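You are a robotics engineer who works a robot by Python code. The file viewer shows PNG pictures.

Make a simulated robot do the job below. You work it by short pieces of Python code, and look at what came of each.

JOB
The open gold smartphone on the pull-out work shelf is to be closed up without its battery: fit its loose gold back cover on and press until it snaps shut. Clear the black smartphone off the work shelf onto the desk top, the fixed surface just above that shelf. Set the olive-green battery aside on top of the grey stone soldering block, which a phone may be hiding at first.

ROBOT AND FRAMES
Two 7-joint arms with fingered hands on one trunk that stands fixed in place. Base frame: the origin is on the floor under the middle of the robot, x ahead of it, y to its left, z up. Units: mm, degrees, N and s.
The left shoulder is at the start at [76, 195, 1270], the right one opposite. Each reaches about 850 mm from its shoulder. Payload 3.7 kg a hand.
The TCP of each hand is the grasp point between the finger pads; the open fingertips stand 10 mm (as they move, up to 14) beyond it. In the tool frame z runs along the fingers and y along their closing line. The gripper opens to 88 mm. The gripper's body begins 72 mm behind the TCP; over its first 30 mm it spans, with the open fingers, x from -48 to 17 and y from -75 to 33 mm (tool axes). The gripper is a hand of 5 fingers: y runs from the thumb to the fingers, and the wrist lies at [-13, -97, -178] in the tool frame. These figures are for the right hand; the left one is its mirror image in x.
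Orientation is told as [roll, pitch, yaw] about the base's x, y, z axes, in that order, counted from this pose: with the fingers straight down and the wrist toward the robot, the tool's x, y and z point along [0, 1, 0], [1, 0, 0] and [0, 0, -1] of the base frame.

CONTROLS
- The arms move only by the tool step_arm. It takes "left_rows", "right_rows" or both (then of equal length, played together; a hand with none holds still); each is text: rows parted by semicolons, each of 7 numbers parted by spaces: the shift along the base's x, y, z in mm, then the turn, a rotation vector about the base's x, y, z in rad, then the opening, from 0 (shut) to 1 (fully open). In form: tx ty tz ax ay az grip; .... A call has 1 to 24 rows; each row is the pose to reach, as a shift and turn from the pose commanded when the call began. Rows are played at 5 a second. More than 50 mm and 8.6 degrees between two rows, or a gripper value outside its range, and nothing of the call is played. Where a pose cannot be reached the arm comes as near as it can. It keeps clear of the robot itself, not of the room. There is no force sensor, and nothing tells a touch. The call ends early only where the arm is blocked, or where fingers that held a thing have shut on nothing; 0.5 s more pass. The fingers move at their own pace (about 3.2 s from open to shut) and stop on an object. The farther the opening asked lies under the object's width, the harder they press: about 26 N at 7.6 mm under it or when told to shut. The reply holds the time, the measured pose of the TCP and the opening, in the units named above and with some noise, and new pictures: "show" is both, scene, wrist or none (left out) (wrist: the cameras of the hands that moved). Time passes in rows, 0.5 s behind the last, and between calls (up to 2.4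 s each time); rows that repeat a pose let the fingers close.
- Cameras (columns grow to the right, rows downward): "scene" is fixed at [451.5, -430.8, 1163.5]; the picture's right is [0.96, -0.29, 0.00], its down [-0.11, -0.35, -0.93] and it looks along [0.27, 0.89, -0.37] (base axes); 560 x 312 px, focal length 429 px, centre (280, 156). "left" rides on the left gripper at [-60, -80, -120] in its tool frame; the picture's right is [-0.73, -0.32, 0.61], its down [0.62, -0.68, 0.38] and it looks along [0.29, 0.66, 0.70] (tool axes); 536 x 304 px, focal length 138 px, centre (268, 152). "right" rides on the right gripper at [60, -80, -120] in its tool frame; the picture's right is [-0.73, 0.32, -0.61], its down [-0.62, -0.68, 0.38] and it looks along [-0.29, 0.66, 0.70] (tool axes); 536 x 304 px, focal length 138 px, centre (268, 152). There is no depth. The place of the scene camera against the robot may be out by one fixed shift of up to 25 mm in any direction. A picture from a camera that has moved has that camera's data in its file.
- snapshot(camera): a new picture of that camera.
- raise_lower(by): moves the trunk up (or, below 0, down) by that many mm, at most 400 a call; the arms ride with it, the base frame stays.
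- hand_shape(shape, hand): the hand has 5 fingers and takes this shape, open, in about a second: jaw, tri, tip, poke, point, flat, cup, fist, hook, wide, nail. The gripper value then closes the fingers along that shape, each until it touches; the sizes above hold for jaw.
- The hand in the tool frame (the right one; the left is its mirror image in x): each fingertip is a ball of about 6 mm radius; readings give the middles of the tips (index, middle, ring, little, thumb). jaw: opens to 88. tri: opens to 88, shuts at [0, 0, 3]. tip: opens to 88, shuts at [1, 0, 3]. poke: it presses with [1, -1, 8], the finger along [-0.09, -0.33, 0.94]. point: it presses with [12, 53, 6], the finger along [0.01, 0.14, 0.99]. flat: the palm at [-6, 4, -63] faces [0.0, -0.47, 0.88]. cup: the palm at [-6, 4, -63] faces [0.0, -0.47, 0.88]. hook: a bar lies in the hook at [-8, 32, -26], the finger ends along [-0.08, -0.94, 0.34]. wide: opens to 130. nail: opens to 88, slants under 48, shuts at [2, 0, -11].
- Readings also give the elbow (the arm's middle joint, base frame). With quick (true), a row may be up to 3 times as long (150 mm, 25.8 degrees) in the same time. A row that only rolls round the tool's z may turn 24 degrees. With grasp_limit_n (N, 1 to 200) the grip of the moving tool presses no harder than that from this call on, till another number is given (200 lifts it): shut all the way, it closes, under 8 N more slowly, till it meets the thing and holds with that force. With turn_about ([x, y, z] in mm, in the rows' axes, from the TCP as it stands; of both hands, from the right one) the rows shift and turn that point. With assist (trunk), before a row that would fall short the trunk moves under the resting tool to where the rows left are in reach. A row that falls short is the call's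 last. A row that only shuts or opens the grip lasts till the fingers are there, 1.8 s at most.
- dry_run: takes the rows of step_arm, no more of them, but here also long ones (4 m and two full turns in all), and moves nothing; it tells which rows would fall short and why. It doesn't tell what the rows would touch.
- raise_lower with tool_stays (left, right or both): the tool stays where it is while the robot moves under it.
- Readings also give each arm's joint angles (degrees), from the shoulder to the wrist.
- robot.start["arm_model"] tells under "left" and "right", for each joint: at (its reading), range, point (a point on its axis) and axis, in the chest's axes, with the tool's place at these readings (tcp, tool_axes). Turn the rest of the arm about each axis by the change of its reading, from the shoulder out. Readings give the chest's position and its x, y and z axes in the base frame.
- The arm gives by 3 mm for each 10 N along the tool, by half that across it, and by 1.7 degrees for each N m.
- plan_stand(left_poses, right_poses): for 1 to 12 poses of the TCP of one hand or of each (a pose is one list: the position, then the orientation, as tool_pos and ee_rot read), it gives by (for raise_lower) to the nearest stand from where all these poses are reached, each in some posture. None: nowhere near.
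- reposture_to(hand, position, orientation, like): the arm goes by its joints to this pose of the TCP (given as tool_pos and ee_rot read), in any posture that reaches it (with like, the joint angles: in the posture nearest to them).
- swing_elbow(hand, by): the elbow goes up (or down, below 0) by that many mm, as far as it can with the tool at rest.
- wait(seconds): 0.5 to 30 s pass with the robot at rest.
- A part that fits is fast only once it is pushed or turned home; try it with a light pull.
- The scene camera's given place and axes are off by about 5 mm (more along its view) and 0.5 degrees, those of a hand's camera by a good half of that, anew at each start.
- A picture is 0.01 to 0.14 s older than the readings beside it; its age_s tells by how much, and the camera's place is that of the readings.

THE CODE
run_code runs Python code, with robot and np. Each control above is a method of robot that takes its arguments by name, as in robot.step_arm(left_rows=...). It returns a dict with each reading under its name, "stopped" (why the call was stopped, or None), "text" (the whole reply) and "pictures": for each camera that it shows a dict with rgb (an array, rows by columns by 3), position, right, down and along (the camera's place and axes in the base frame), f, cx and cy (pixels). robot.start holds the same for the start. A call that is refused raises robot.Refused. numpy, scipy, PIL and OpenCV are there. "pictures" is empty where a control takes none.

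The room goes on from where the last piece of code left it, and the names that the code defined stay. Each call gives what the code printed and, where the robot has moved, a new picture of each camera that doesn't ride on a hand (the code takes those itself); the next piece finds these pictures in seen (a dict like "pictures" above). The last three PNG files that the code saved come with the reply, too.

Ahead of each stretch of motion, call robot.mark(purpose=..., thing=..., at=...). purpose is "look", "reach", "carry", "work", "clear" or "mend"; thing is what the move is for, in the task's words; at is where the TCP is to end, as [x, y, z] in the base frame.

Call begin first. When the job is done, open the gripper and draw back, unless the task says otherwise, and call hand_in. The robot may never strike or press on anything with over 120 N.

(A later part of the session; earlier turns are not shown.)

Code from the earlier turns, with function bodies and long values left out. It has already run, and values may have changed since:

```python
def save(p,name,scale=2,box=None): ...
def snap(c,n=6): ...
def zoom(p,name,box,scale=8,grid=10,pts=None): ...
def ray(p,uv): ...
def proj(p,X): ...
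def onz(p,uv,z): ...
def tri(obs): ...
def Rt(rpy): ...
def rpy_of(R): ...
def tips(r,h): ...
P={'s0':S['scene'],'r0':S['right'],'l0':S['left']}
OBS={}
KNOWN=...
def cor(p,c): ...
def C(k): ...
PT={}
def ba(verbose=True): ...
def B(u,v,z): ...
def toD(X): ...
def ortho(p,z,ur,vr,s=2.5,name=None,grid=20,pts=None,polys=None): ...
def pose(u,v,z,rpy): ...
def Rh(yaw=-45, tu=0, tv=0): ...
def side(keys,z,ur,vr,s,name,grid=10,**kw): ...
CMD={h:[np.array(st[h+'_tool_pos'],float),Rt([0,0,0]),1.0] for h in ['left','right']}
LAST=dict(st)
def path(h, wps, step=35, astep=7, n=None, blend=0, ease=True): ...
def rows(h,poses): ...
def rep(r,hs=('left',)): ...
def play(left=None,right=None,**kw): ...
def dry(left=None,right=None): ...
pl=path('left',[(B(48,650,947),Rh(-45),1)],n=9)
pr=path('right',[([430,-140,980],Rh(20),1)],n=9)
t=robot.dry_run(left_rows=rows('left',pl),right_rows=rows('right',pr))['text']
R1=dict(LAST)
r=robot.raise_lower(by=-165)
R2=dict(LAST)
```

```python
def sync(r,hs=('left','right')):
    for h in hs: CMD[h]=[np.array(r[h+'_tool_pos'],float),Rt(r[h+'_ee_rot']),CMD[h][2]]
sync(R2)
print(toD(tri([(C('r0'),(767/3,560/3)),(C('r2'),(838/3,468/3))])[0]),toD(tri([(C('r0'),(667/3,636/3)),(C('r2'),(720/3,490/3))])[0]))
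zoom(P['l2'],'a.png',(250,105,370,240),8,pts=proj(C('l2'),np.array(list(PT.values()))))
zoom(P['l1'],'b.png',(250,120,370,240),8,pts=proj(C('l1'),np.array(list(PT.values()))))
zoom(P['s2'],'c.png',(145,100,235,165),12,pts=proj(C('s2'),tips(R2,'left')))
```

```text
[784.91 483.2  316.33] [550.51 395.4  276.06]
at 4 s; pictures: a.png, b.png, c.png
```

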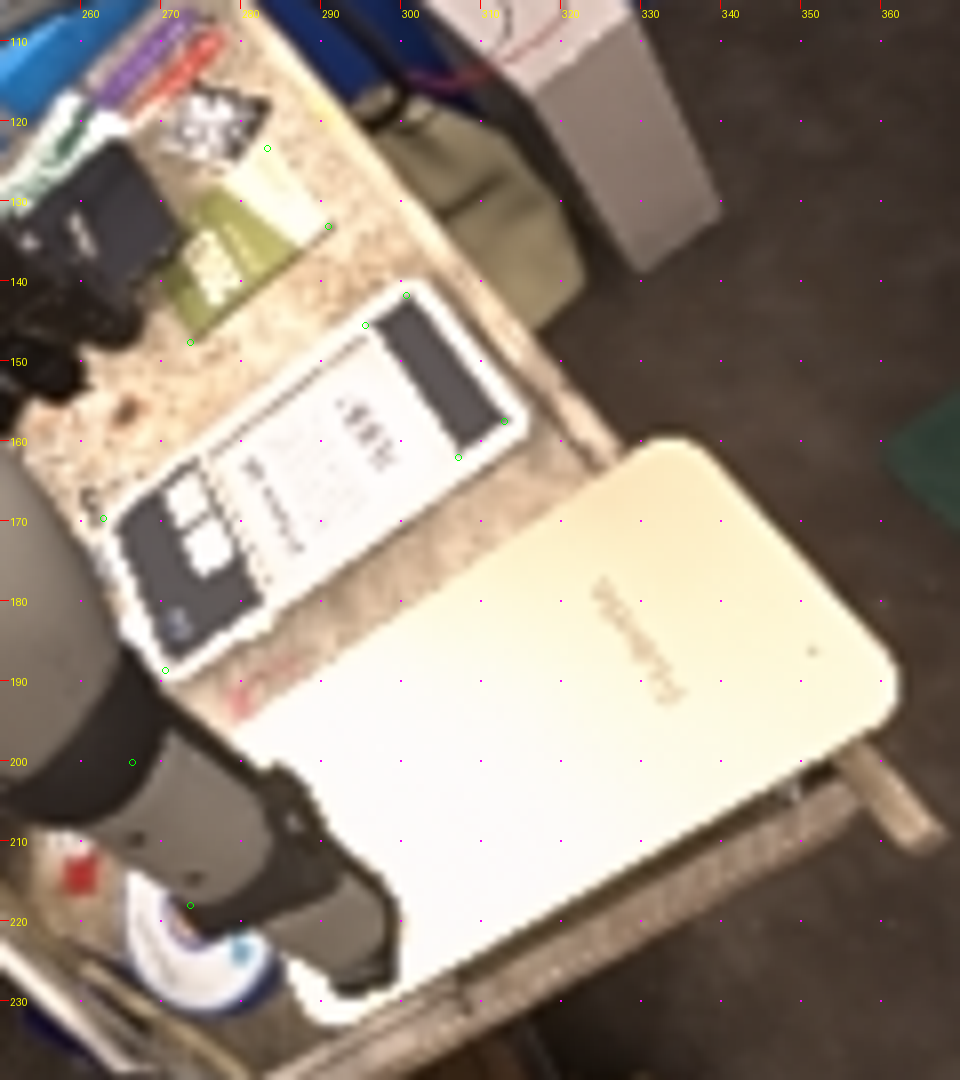

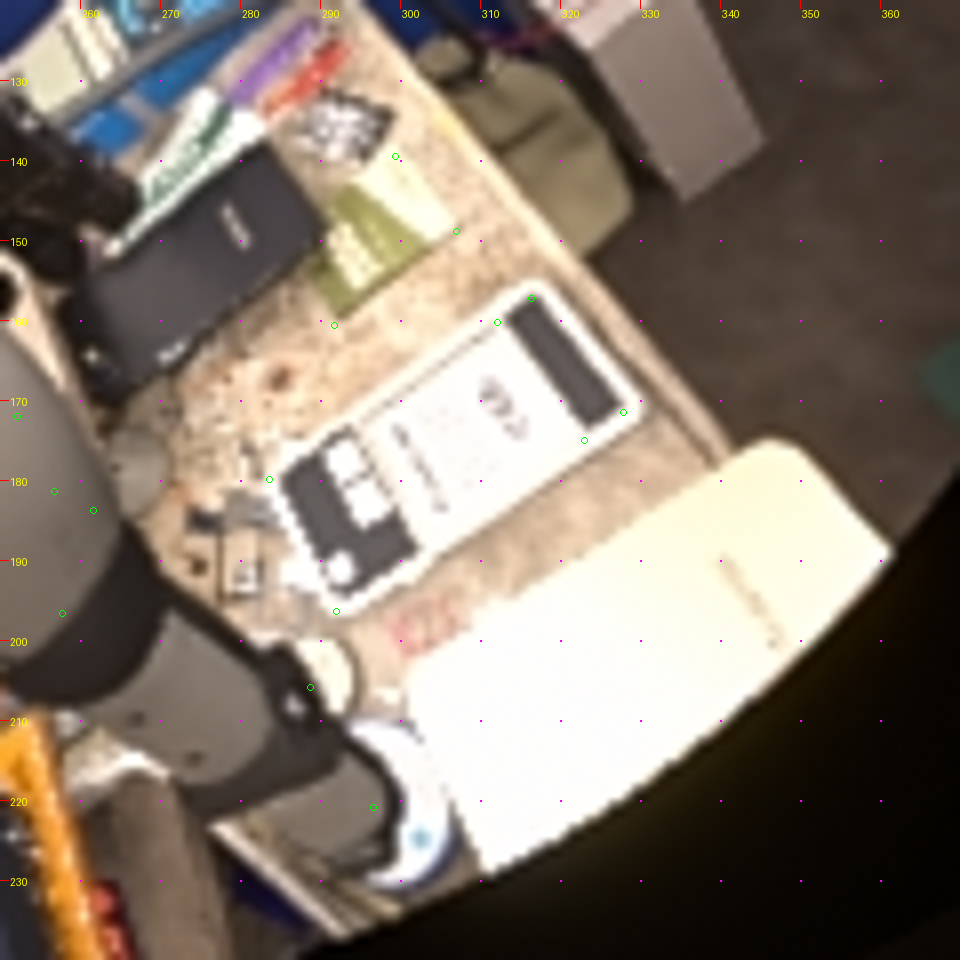

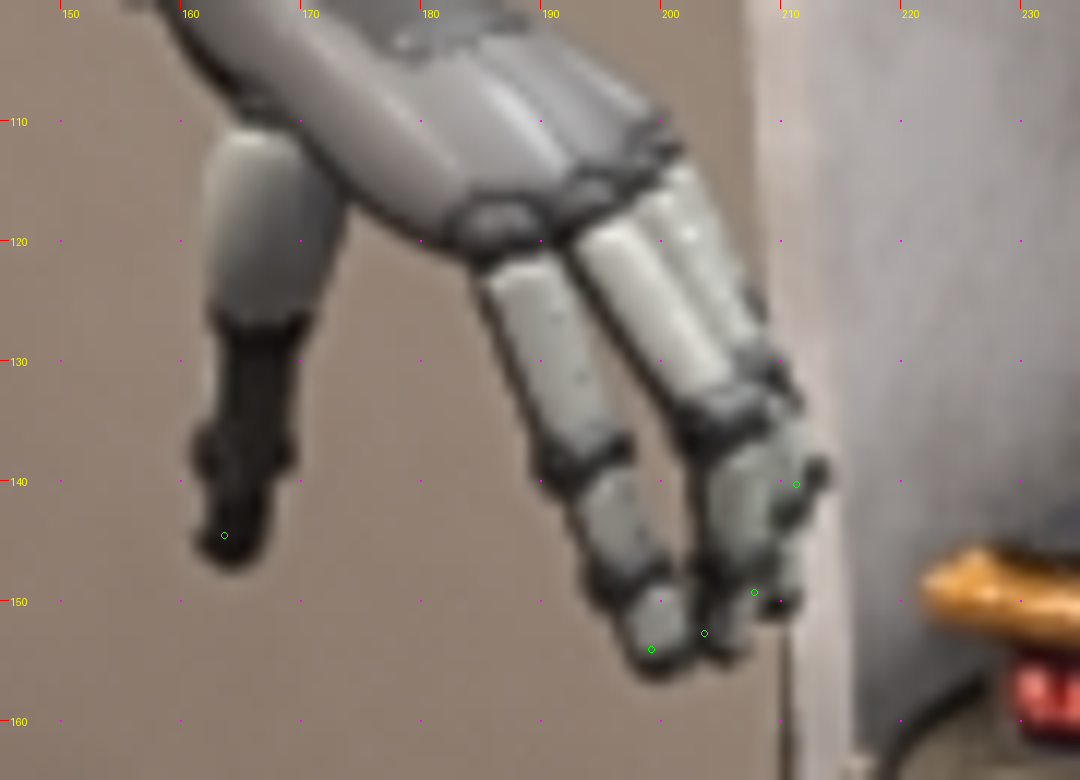

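```python
def add(cam,box0,sc,d):
    for k,(x,y) in d.items(): OBS.setdefault(k,{})[cam]=(box0[0]+x/sc,box0[1]+y/sc)
add('l2',(250,105),8,{'sNR':(409,292),'sNL':(509,417),'sFR':(369,321),'sFL':(463,452),'tFR':(110,514),'tFL':(171,665),'bNL':(329,225),'bFL':(192,337),'bNR':(267,146),'tNL':(265,600),'logo':(638,641),'cyan':(240,950)})
add('l1',(250,120),8,{'sNR':(535,293),'sNL':(627,404),'sFR':(502,317),'sFL':(588,431),'tFR':(276,476),'tFL':(343,603),'bNL':(457,229),'bFL':(339,319),'tNL':(419,551),'logo':(749,600),'cyan':(421,839)})
add('r0',(0,70),7,{'tNL':(599,341),'cyan':(119,146)})
add('l0',(250,50),10,{'tNL':(613,746),'logo':(802,899),'cyan':(430,955)})
add('s0',(145,170),8,{'tNL':(718,378),'logo':(258,313)})
tp=tips(R2,'left')
KNOWN+=[('s0',tp[4],(164.3,144.5),.6),('s0',tp[0],(199.9,153.7),.6),('s0',tp[1],(204.8,152.5),.7)]
ba(False)
for k in PT: print(k,toD(PT[k]),{c:np.round(proj(C(c),PT[k])-uv,1).tolist() for c,uv in OBS[k].items()})
from scipy.ndimage import map_coordinates,gaussian_filter1d
def rr(w,l,r,ds=3,corners=True):
    pts=[];ns=[]
    for sx in (-1,1):
        for y in np.arange(-l/2+r,l/2-r+.01,(l-2*r)/int((l-2*r)/ds)): pts.append((sx*w/2,y));ns.append((sx,0))
        for x in np.arange(-w/2+r,w/2-r+.01,(w-2*r)/int((w-2*r)/ds)): pts.append((x,sx*l/2));ns.append((0,sx))
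    return np.array(pts),np.array(ns,float)
def outline(u,v,yaw,w,l,r):
    o=[]
    for i,(sx,sy) in enumerate([(1,1),(-1,1),(-1,-1),(1,-1)]):
        for a in np.radians(np.linspace(90*i,90*i+90,6)): o.append((sx*(w/2-r)+r*np.cos(a),sy*(l/2-r)+r*np.sin(a)))
    c,s=np.cos(np.radians(yaw)),np.sin(np.radians(yaw))
    return np.array(o)@np.array([[c,s],[-s,c]])+[u,v]
zc=toD(PT['logo'])[2]
side(['s0','l0','l2'],zc,(-10,110),(560,750),4.4,'a.png',polys=[outline(48.6,653,0,71,143,9)])
side(['r0','l1','l2'],672,(105,225),(585,775),4.4,'b.png',polys=[outline(162,679,0,71,143,9)])
```

```text
{'s': array([ 4.51, 12.11,  2.97, -0.05, -0.52,  0.26]), 'r': array([-0.58,  3.02, -1.56, -0.2 , -0.13, -0.08]), 'l': array([-1.2 , -0.46, -2.93, -0.09,  0.03,  0.18])} [2.37 2.31 4.01 0.17 0.18 0.21 1.89 2.17 1.8  0.25 0.21 0.19 1.44 1.6  1.49 0.18 0.17 0.18]
sNL [131.71 611.28 670.36] {'s0': [0.1, 0.1], 'r0': [-0.2, 0.4], 'l0': [-0.3, -0.4], 'l2': [-0.0, -0.1], 'l1': [-0.1, 0.3]}
sNR [190.03 612.38 669.48] {'s0': [-0.6, 0.2], 'r0': [0.1, -0.3], 'l0': [-0.1, -0.1], 'l2': [0.1, -0.1], 'l1': [-0.2, 0.1]}
sFR [190.03 628.31 670.39] {'s0': [0.1, -0.1], 'r0': [-0.1, 0.1], 'l0': [0.2, -0.0], 'l2': [0.1, 0.0], 'l1': [-0.3, 0.1]}
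sFL [131.36 627.95 670.3 ] {'s0': [0.2, -0.2], 'r0': [-0.0, 0.4], 'l0': [0.1, 0.1], 'l2': [-0.1, -0.1], 'l1': [-0.1, 0.3]}
tFL [129.75 742.12 672.87] {'s0': [-0.3, -0.4], 'r0': [0.3, 0.3], 'l0': [-0.2, 0.5], 'l2': [0.1, -0.1], 'l1': [-0.4, 0.2]}
tFR [191.69 742.25 673.88] {'s0': [0.6, -0.1], 'r0': [-1.0, 0.6], 'l0': [0.1, -0.2], 'l2': [-0.0, 0.1], 'l1': [-0.2, -0.2]}
bNL [240.15 620.69 663.53] {'s0': [0.1, 0.1], 'r0': [-0.2, -0.0], 'l0': [-0.3, -0.2], 'l2': [0.2, -0.1], 'l1': [0.1, -0.1]}
bNR [294.57 621.89 661.77] {'s0': [0.2, 0.0], 'r0': [-0.4, -0.3], 'l0': [0.1, -0.2], 'l2': [0.3, -0.0]}
bFL [240.76 686.52 663.46] {'s0': [-0.4, 0.1], 'r0': [0.4, -0.1], 'l0': [-0.1, -0.2], 'l2': [0.2, 0.1], 'l1': [-0.2, 0.2]}
roll [ 62.67 760.64 676.93] {'s0': [-0.0, 0.1], 'r0': [-0.0, -0.1], 'l0': [0.1, -0.1]}
disc [111.48 767.18 670.06] {'s0': [-0.1, -0.0], 'r0': [0.1, -0.1], 'l0': [0.1, 0.1]}
lil [192.81 792.43 735.39] {'s0': [0.1, 0.2], 'r0': [-0.2, -0.2], 'l0': [0.1, -0.3]}
gNL [209.87 805.23 738.03] {'s0': [-0.4, -0.1], 'r0': [0.7, -0.0], 'l0': [-0.1, 0.5]}
gNR [255.98 812.96 735.78] {'s0': [-0.1, 0.1], 'r0': [0.0, -0.1], 'l0': [-0.1, -0.1]}
gFL [197.69 910.51 738.67] {'s0': [0.2, 0.1], 'r0': [-0.3, 0.1], 'l0': [-0.0, -0.3]}
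yNR [163.23 820.42 736.33] {'s0': [0.1, 0.2], 'r0': [-0.1, -0.2], 'l0': [0.2, -0.2]}
lid [305.23 843.09 778.2 ] {'s0': [-0.2, -0.1], 'r0': [0.5, 0.1], 'l0': [-0.2, 0.3]}
red [376.32 856.21 818.88] {'s0': [0.1, -0.2], 'r0': [-0.2, 0.1], 'l0': [0.2, 0.1]}
stTL [360.46 856.79 846.66] {'s0': [-0.1, 0.2], 'r0': [0.2, -0.2]}
stFL [ 359.73 1003.32  845.38] {'s0': [0.1, -0.1], 'r0': [-0.1, 0.1]}
tNL [129.88 704.58 670.67] {'l2': [-0.0, 0.0], 'l1': [0.1, 0.2], 'r0': [0.3, -0.1], 'l0': [0.0, 0.0], 's0': [-0.4, -0.1]}
logo [ 46.9  615.39 712.76] {'l2': [-0.2, -0.4], 'l1': [0.4, 0.5], 'l0': [-0.0, 0.0], 's0': [0.1, 0.0]}
cyan [ 45.71 753.65 675.33] {'l2': [0.2, -0.2], 'l1': [-0.2, 0.2], 'r0': [0.0, -0.2], 'l0': [0.2, 0.0]}
at 4 s; pictures: a.png, b.png
```

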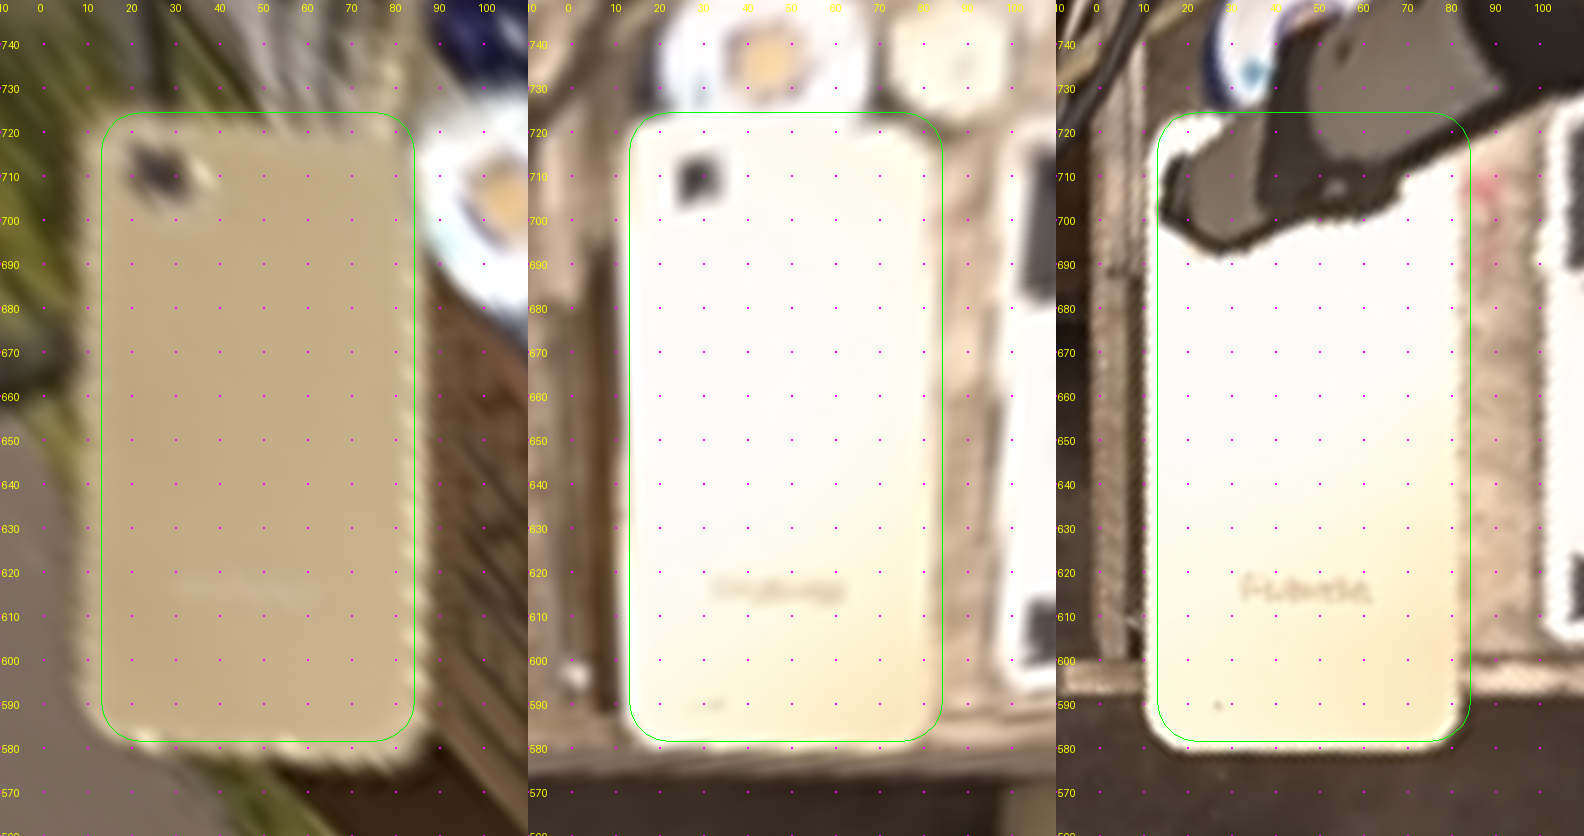

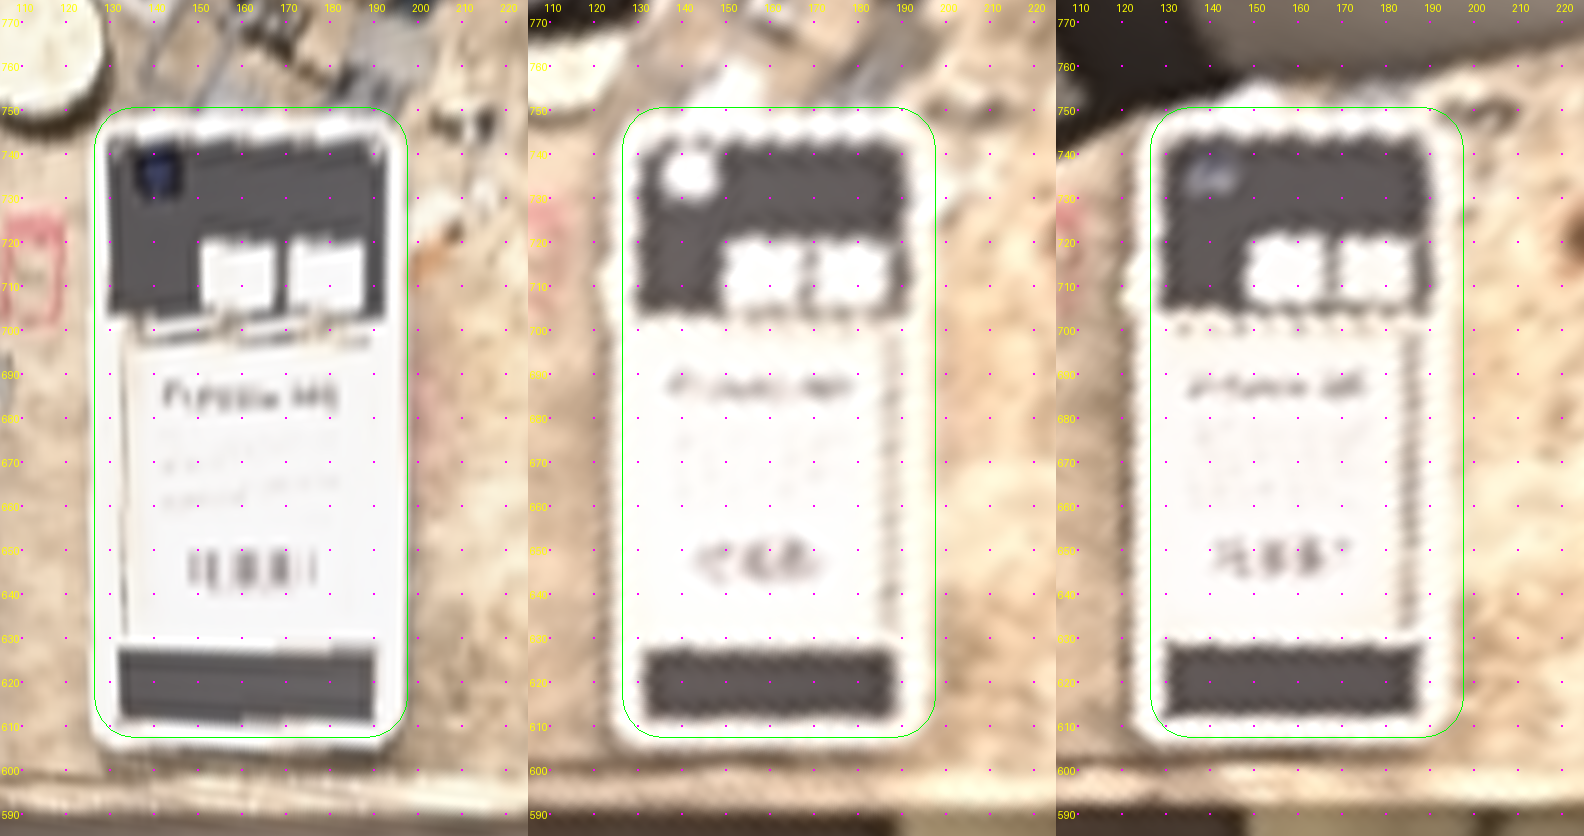

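```python
pl=path('left',[(B(46.5,651,740),Rh(-45),.95)],n=6)
pr=path('right',[([500,-170,730],Rh(20),1)],n=6)
dry(pl,pr)
dry(path('left',[(B(46.5,651,713),Rh(-45),.95),(B(46.5,651,740),None,None),(B(161,677,730),None,None),(B(161,677,665),None,None),(B(161,730,665),None,None)]))
```

```text
every row is in reach
left fingertips at the last pose, as now bent (base frame): [[523.0, 389.0, 737.0], [534.0, 398.0, 736.0], [544.0, 408.0, 739.0], [552.0, 418.0, 755.0], [457.0, 462.0, 738.0]]
right fingertips at the last pose, as now bent (base frame): [[544.0, -150.0, 727.0], [550.0, -162.0, 726.0], [555.0, -176.0, 729.0], [557.0, -189.0, 745.0], [453.0, -188.0, 728.0]]
every row is in reach
left fingertips at the last pose, as now bent (base frame): [[660.0, 363.0, 662.0], [671.0, 373.0, 661.0], [681.0, 383.0, 664.0], [688.0, 393.0, 680.0], [594.0, 437.0, 663.0]]
at 4 s; pictures: scene
```

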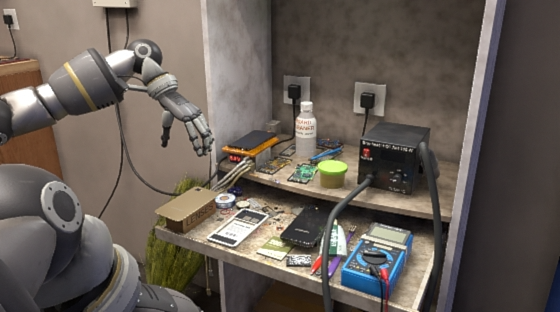

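```python
def mark(purpose,thing,at): robot.mark(purpose=purpose,thing=thing,at=[float(a) for a in at])
mark('reach','gold back cover',B(46.5,651,713))
r=play(pl,pr);print(r['left_fingertips'],r['trunk travel left (down, up)'])
P['l3']=snap('left');P['s3']=snap('scene');R3=dict(LAST)
save(P['l3'],'a.png',3)
def poly3(o,z): return np.array([B(a,b,z) for a,b in o])
zoom(P['s3'],'b.png',(140,150,270,255),9,pts=list(proj(C('s3'),tips(R3,'left'))))
side(['l2','l3'],712.5,(-10,110),(560,750),4.4,'c.png',polys=[outline(46.5,651.5,0,72,145,9)])
```

```text
t 5.8 stop None left D [ 44.9  650.18 739.3 ] cmd [ 46.5 651.  740. ] rot [0.2, 0.2, -45.0] w 79.9 q [12.8, 34.5, 21.5, 89.2, 67.0, -79.7, -64.4] elb [-174.87  379.65  908.6 ]
t 5.8 stop None right D [473.62 233.35 727.7 ] cmd [473.76 233.35 730.  ] rot [0.0, 0.0, 19.9] w 87.6 q [45.8, 56.8, -69.1, 117.6, -164.0, 50.4, -125.6] elb [ 497.31 -149.27 1000.2 ]
[[-5.5, 47.7, 2.9], [9.1, 47.6, 3.8], [22.8, 47.8, 0.0], [35.7, 45.1, -15.3], [0.1, -49.2, 2.3]] [-197.0, 218.0]
at 6 s; pictures: scene, a.png, b.png, c.png
```

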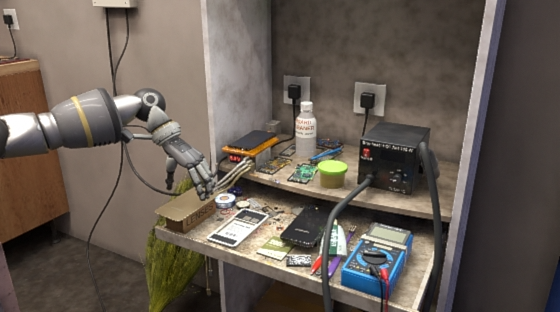

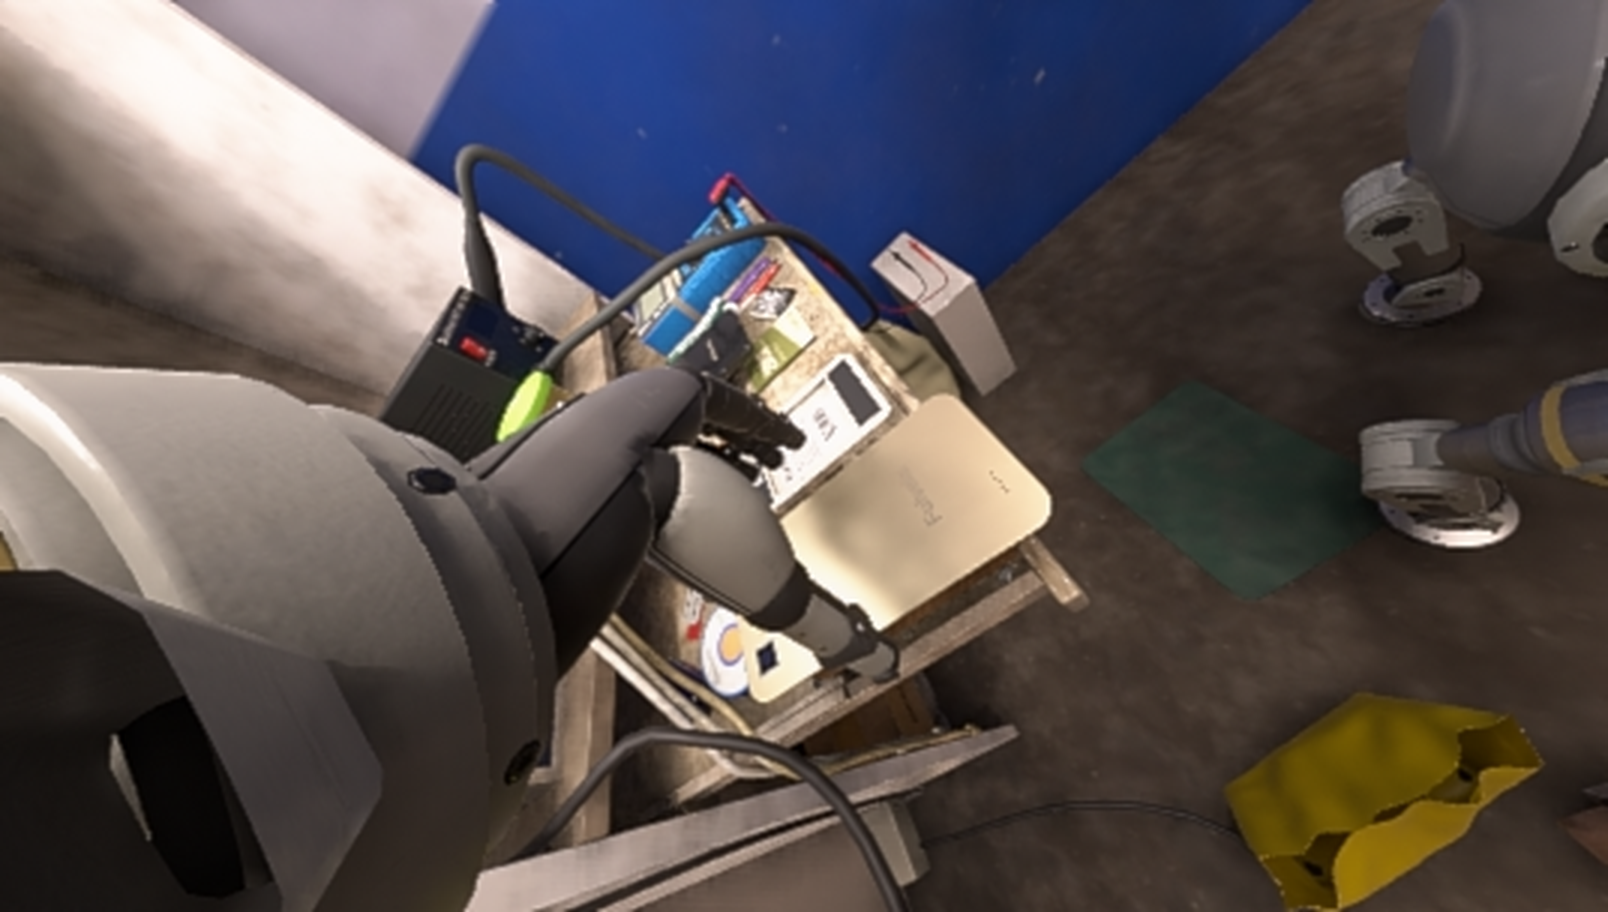

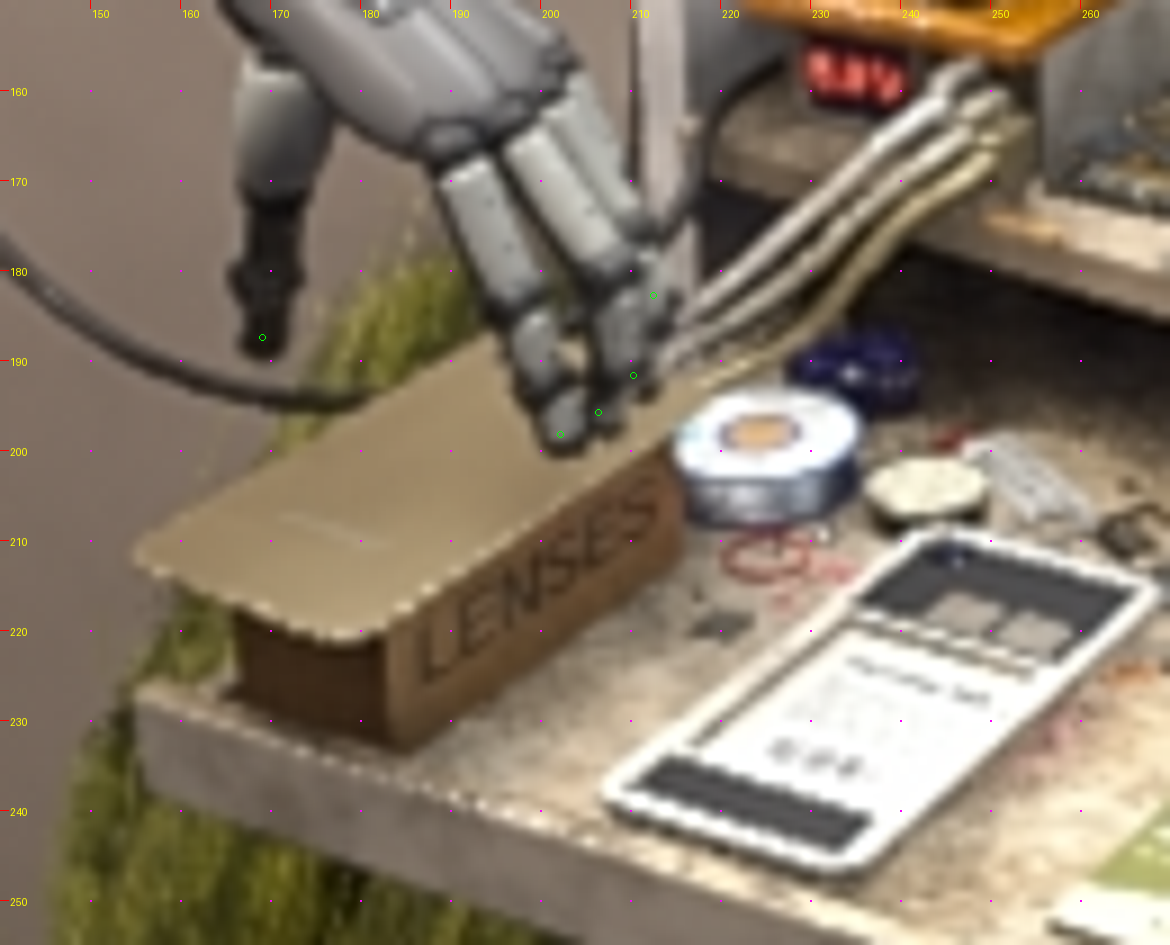

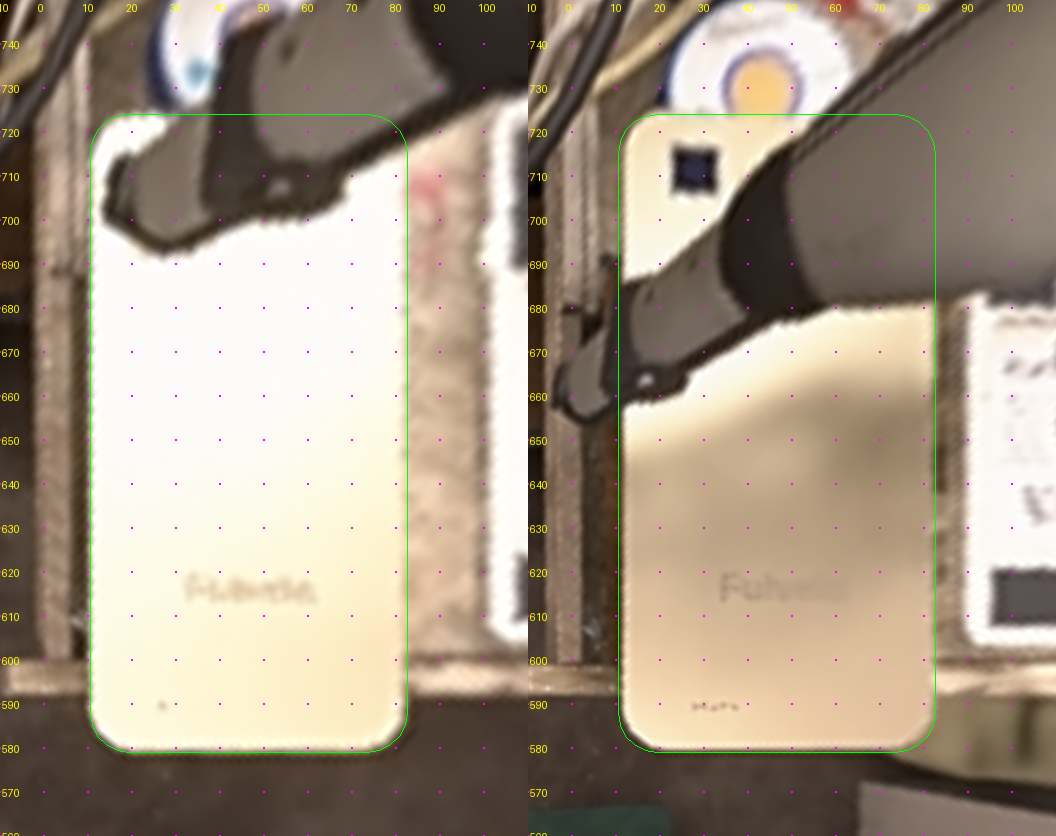

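```python
r=play(path('left',[(B(47.8,651.5,716),Rh(-45),.92)],n=3));print(r['left_fingertips'])
P['l4']=snap('left');P['s4']=snap('scene');R4=dict(LAST)
print(toD(tips(R4,'left')))
for k,RR in (('l1',R1),('l2',R2),('l3',R3),('l4',R4)): print((P[k]['position']-RR['left_tool_pos'])@Rt(RR['left_ee_rot']))
zoom(P['l4'],'a.png',(220,100,370,240),7,pts=list(proj(C('l4'),tips(R4,'left'))))
zoom(P['s4'],'b.png',(140,150,270,255),9,pts=list(proj(C('s4'),tips(R4,'left'))))
side(['l3','l4'],712.5,(-10,110),(560,750),4.4,'c.png',polys=[outline(46.5,651.5,0,72,145,9)])
```

```text
t 6.8 stop None left D [ 46.6  648.91 716.2 ] cmd [ 47.8 651.5 716. ] rot [0.1, 0.3, -45.0] w 77.2 q [13.5, 33.4, 20.0, 85.7, 66.4, -77.3, -67.1] elb [-169.07  378.51  902.9 ]
[[-5.3, 47.3, 3.0], [8.6, 46.8, 2.9], [24.2, 47.4, 0.5], [35.9, 46.0, -15.1], [-0.2, -47.8, 2.6]]
[[ 93.88 643.62 712.94]
 [ 93.38 657.52 713.07]
 [ 94.   673.11 715.49]
 [ 92.68 684.79 731.12]
 [ -1.21 648.72 713.85]]
[ -59.82  -80.14 -119.26]
[ -59.62  -80.19 -121.21]
[ -58.69  -79.9  -120.93]
[ -57.35  -80.39 -120.28]
at 7 s; pictures: scene, a.png, b.png, c.png
```

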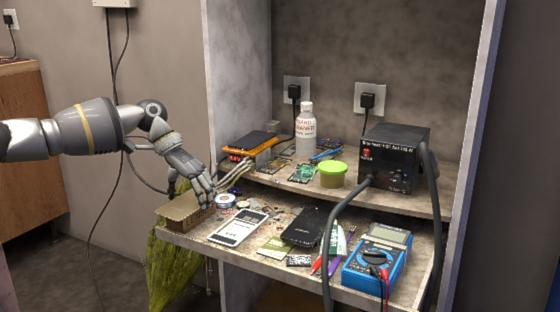

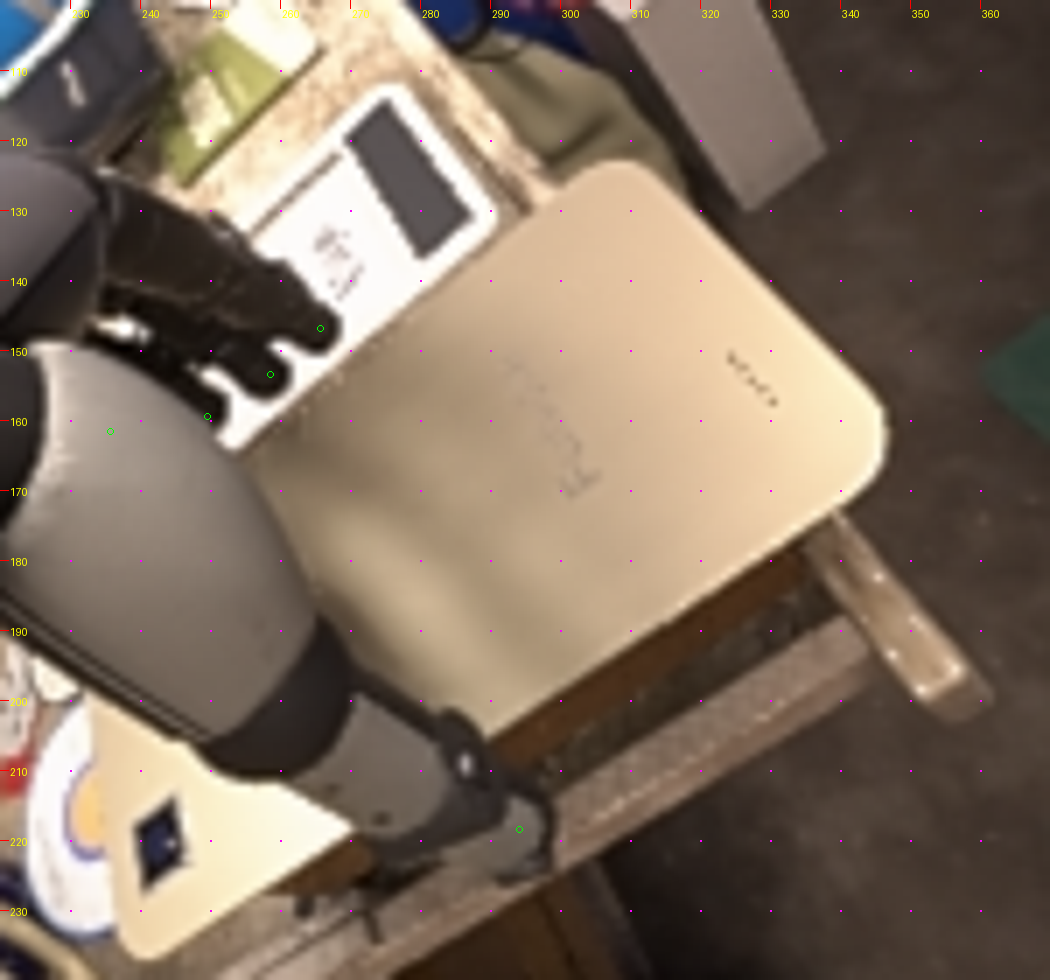

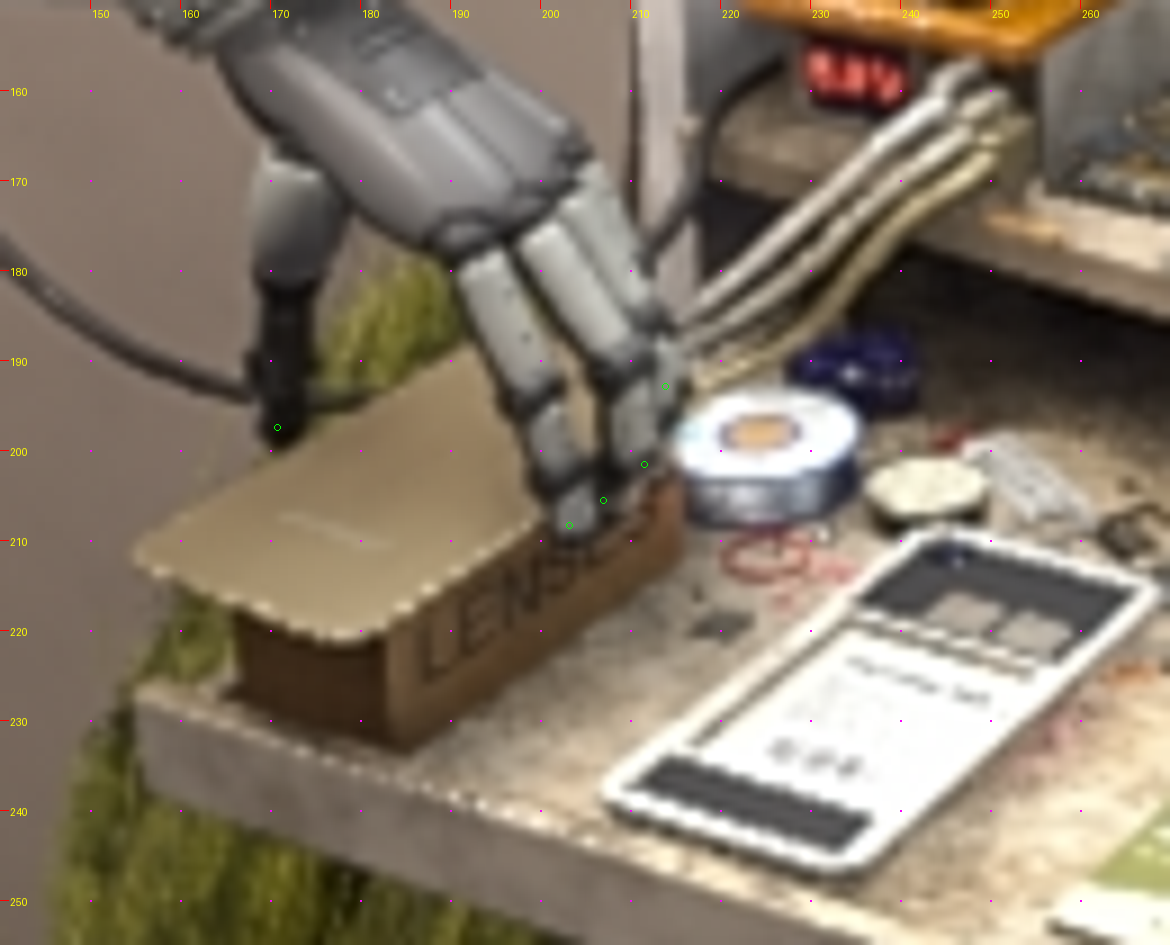

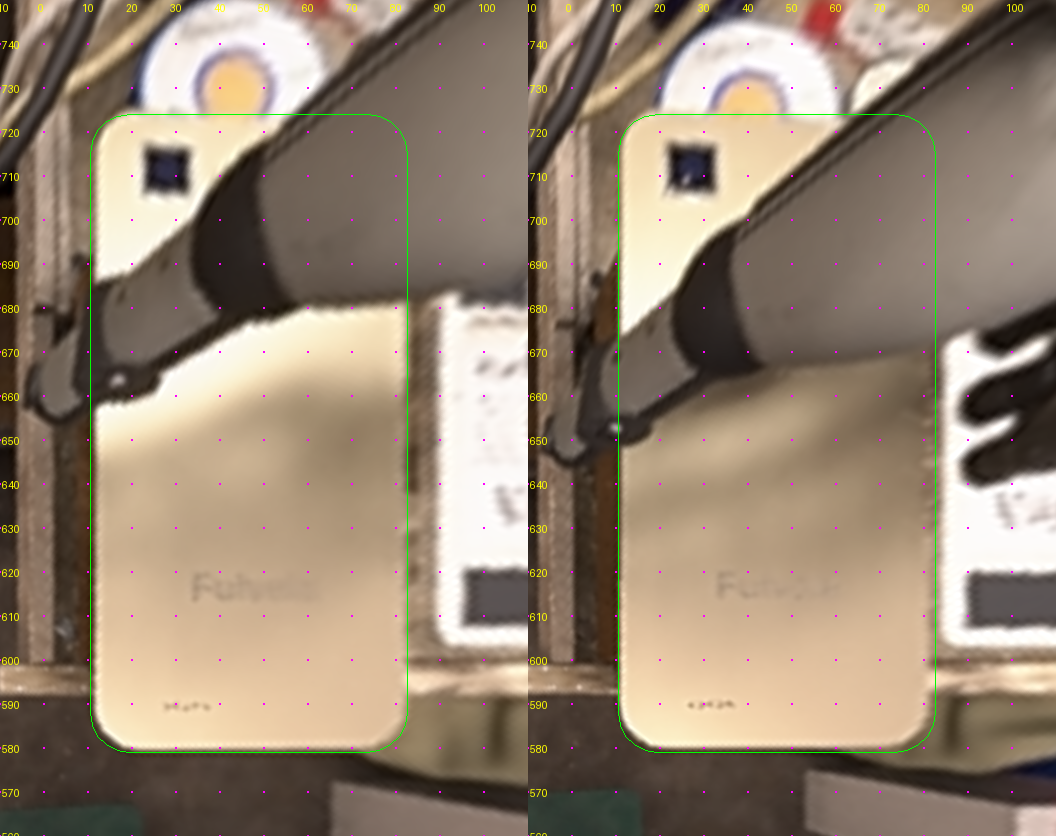

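```python
p=B(47.8,651.5,713.4)
r=play([(p,Rh(-45),.88),(p,Rh(-45),.0)],grasp_limit_n=8);print(r['left_fingertips'])
P['l5']=snap('left');P['s5']=snap('scene');R5=dict(LAST)
print(toD(tips(R5,'left')));print(r['text'])
zoom(P['l5'],'a.png',(220,100,370,240),7,pts=list(proj(C('l5'),tips(R5,'left'))))
zoom(P['s5'],'b.png',(140,150,270,255),9,pts=list(proj(C('s5'),tips(R5,'left'))))
side(['l4','l5'],712.5,(-10,110),(560,750),4.4,'c.png',polys=[outline(46.5,651.5,0,72,145,9)])
```

```text
t 8.3 stop None left D [ 46.46 650.75 712.1 ] cmd [ 47.8 651.5 713.4] rot [0.1, 0.4, -45.0] w 69.1 q [13.5, 33.3, 19.9, 85.2, 66.4, -77.0, -67.5] elb [-168.36  379.22  903.2 ]
[[-4.7, 39.6, 4.2], [8.7, 40.3, 3.4], [22.4, 37.1, -0.1], [36.3, 35.7, -11.4], [-2.2, -41.2, 2.2]]
[[ 86.03 646.06 707.62]
 [ 86.73 659.46 708.43]
 [ 83.56 673.15 711.98]
 [ 82.24 687.03 723.31]
 [  5.24 648.55 710.18]]
time_s: 8.3
left_tool_pos: [493.0, 427.3, 712.1]
left_ee_rot: [0.1, 0.4, -45.0]
left_width: 69.1
left_shape: jaw
left_fingertips: [[-4.7, 39.6, 4.2], [8.7, 40.3, 3.4], [22.4, 37.1, -0.1], [36.3, 35.7, -11.4], [-2.2, -41.2, 2.2]]
left_joint angles: [13.5, 33.3, 19.9, 85.2, 66.4, -77.0, -67.5]
left_elbow: [149.1, 387.2, 903.2]
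right_tool_pos: [500.1, -170.1, 727.4]
right_ee_rot: [0.0, 0.1, 19.9]
right_width: 87.6
right_shape: jaw
right_fingertips: [[4.1, 48.9, 2.3], [-8.5, 50.3, 3.3], [-23.0, 49.5, 0.4], [-35.8, 48.1, -16.2], [0.0, -50.6, 0.8]]
right_joint angles: [45.8, 56.8, -69.1, 117.5, -164.0, 50.4, -125.6]
right_elbow: [246.1, -457.2, 1000.2]
left joints allow a turn about the tool's z of: [130.0, -280.0]
trunk travel left (down, up): [-197.0, 218.0]
chest position: [121.9, -0.6, 1183.5]
chest axes: [[0.9516, 0.0, -0.3074], [0.0, 1.0, 0.0], [0.3074, 0.0, 0.9516]]
at 8 s; pictures: scene, a.png, b.png, c.png
```

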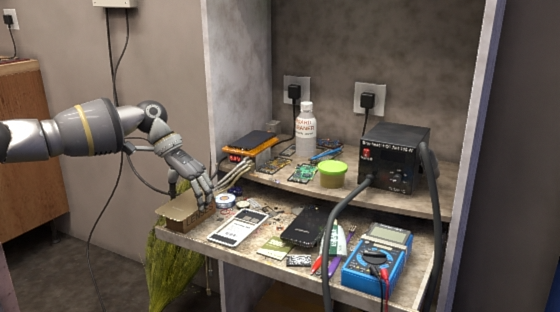

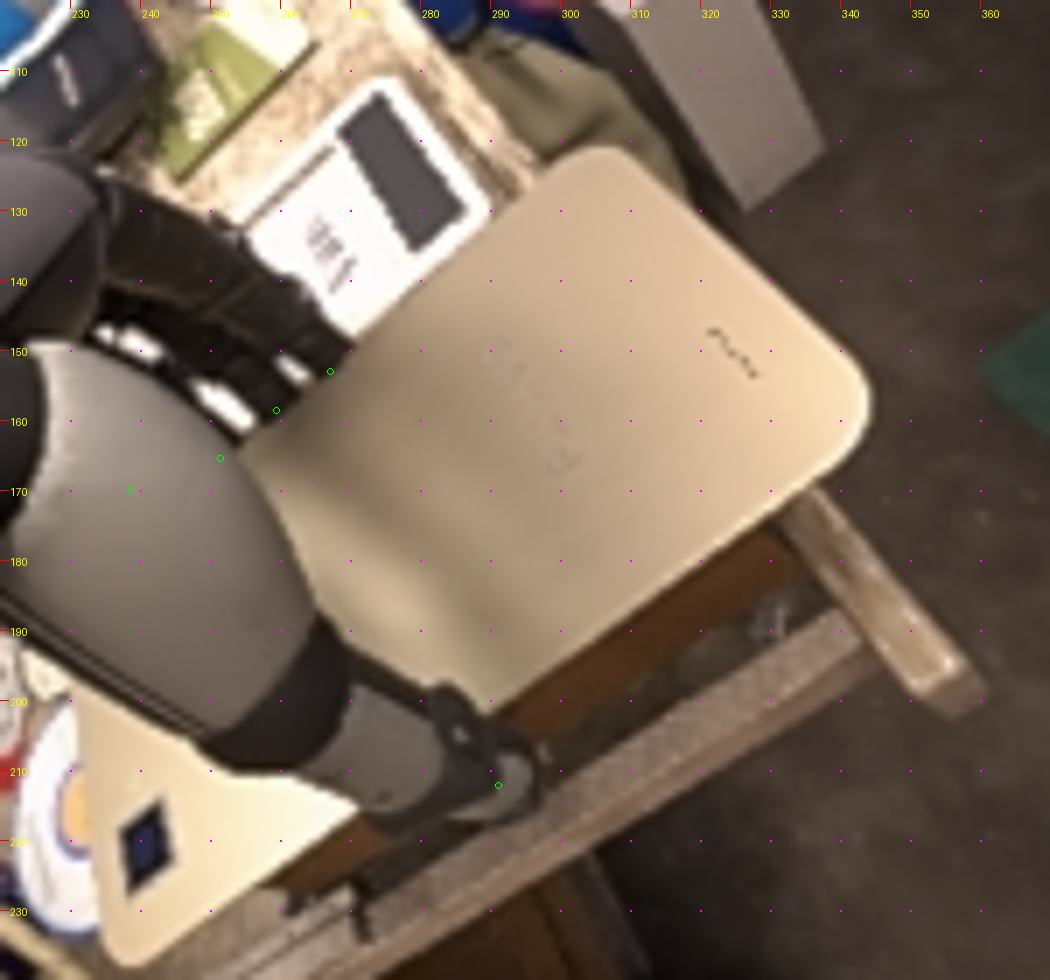

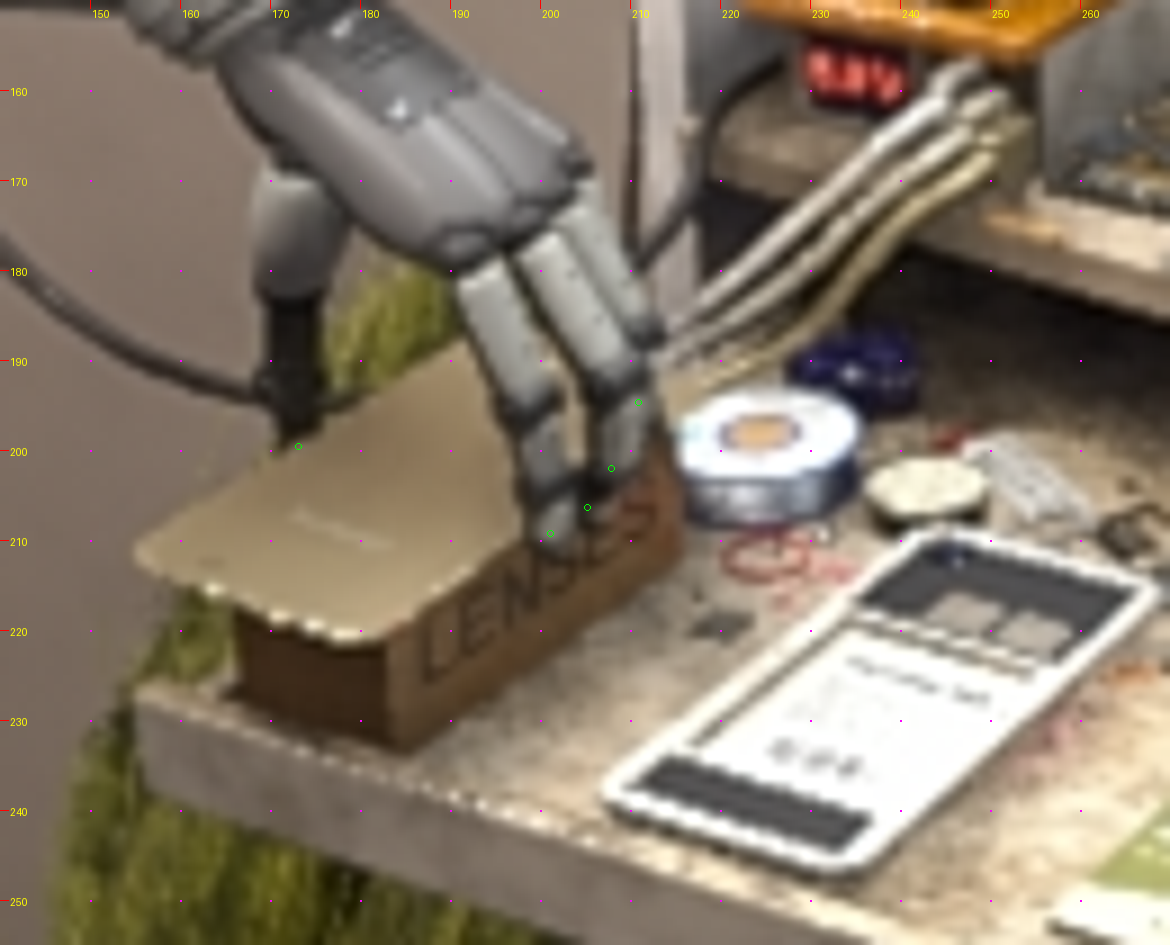

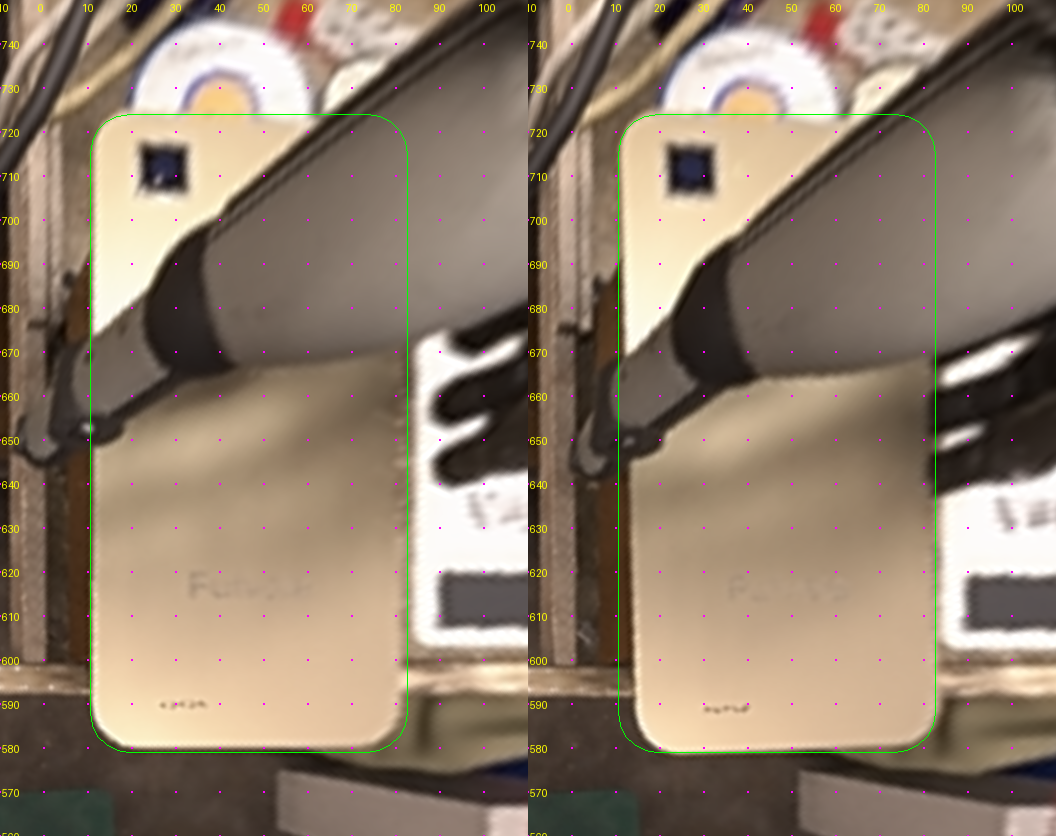

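```python
mark('carry','gold back cover',B(161,676,673))
r=play(path('left',[(B(48,651.5,730),Rh(-45),0),(B(125,668,730),Rh(-46),0),(B(161,676,700),Rh(-46.2),0)],step=20,blend=1));print(r['left_fingertips'])
P['l6']=snap('left');P['s6']=snap('scene');R6=dict(LAST)
zoom(P['l6'],'a.png',(220,100,370,240),7)
zoom(P['s6'],'b.png',(170,160,300,265),9,pts=list(proj(C('s6'),tips(R6,'left'))))
```

```text
t 10.5 stop None left D [161.64 674.72 699.3 ] cmd [161. 676. 700.] rot [0.0, 0.3, -46.1] w 69.3 q [31.2, 28.0, 6.9, 73.1, 57.8, -73.6, -64.4] elb [-80.68 419.95 898.1 ]
[[-4.7, 39.6, 4.2], [8.7, 40.3, 3.4], [23.4, 34.6, -0.1], [36.3, 35.7, -11.4], [0.1, -40.5, 3.3]]
at 10 s; pictures: scene, a.png, b.png
```

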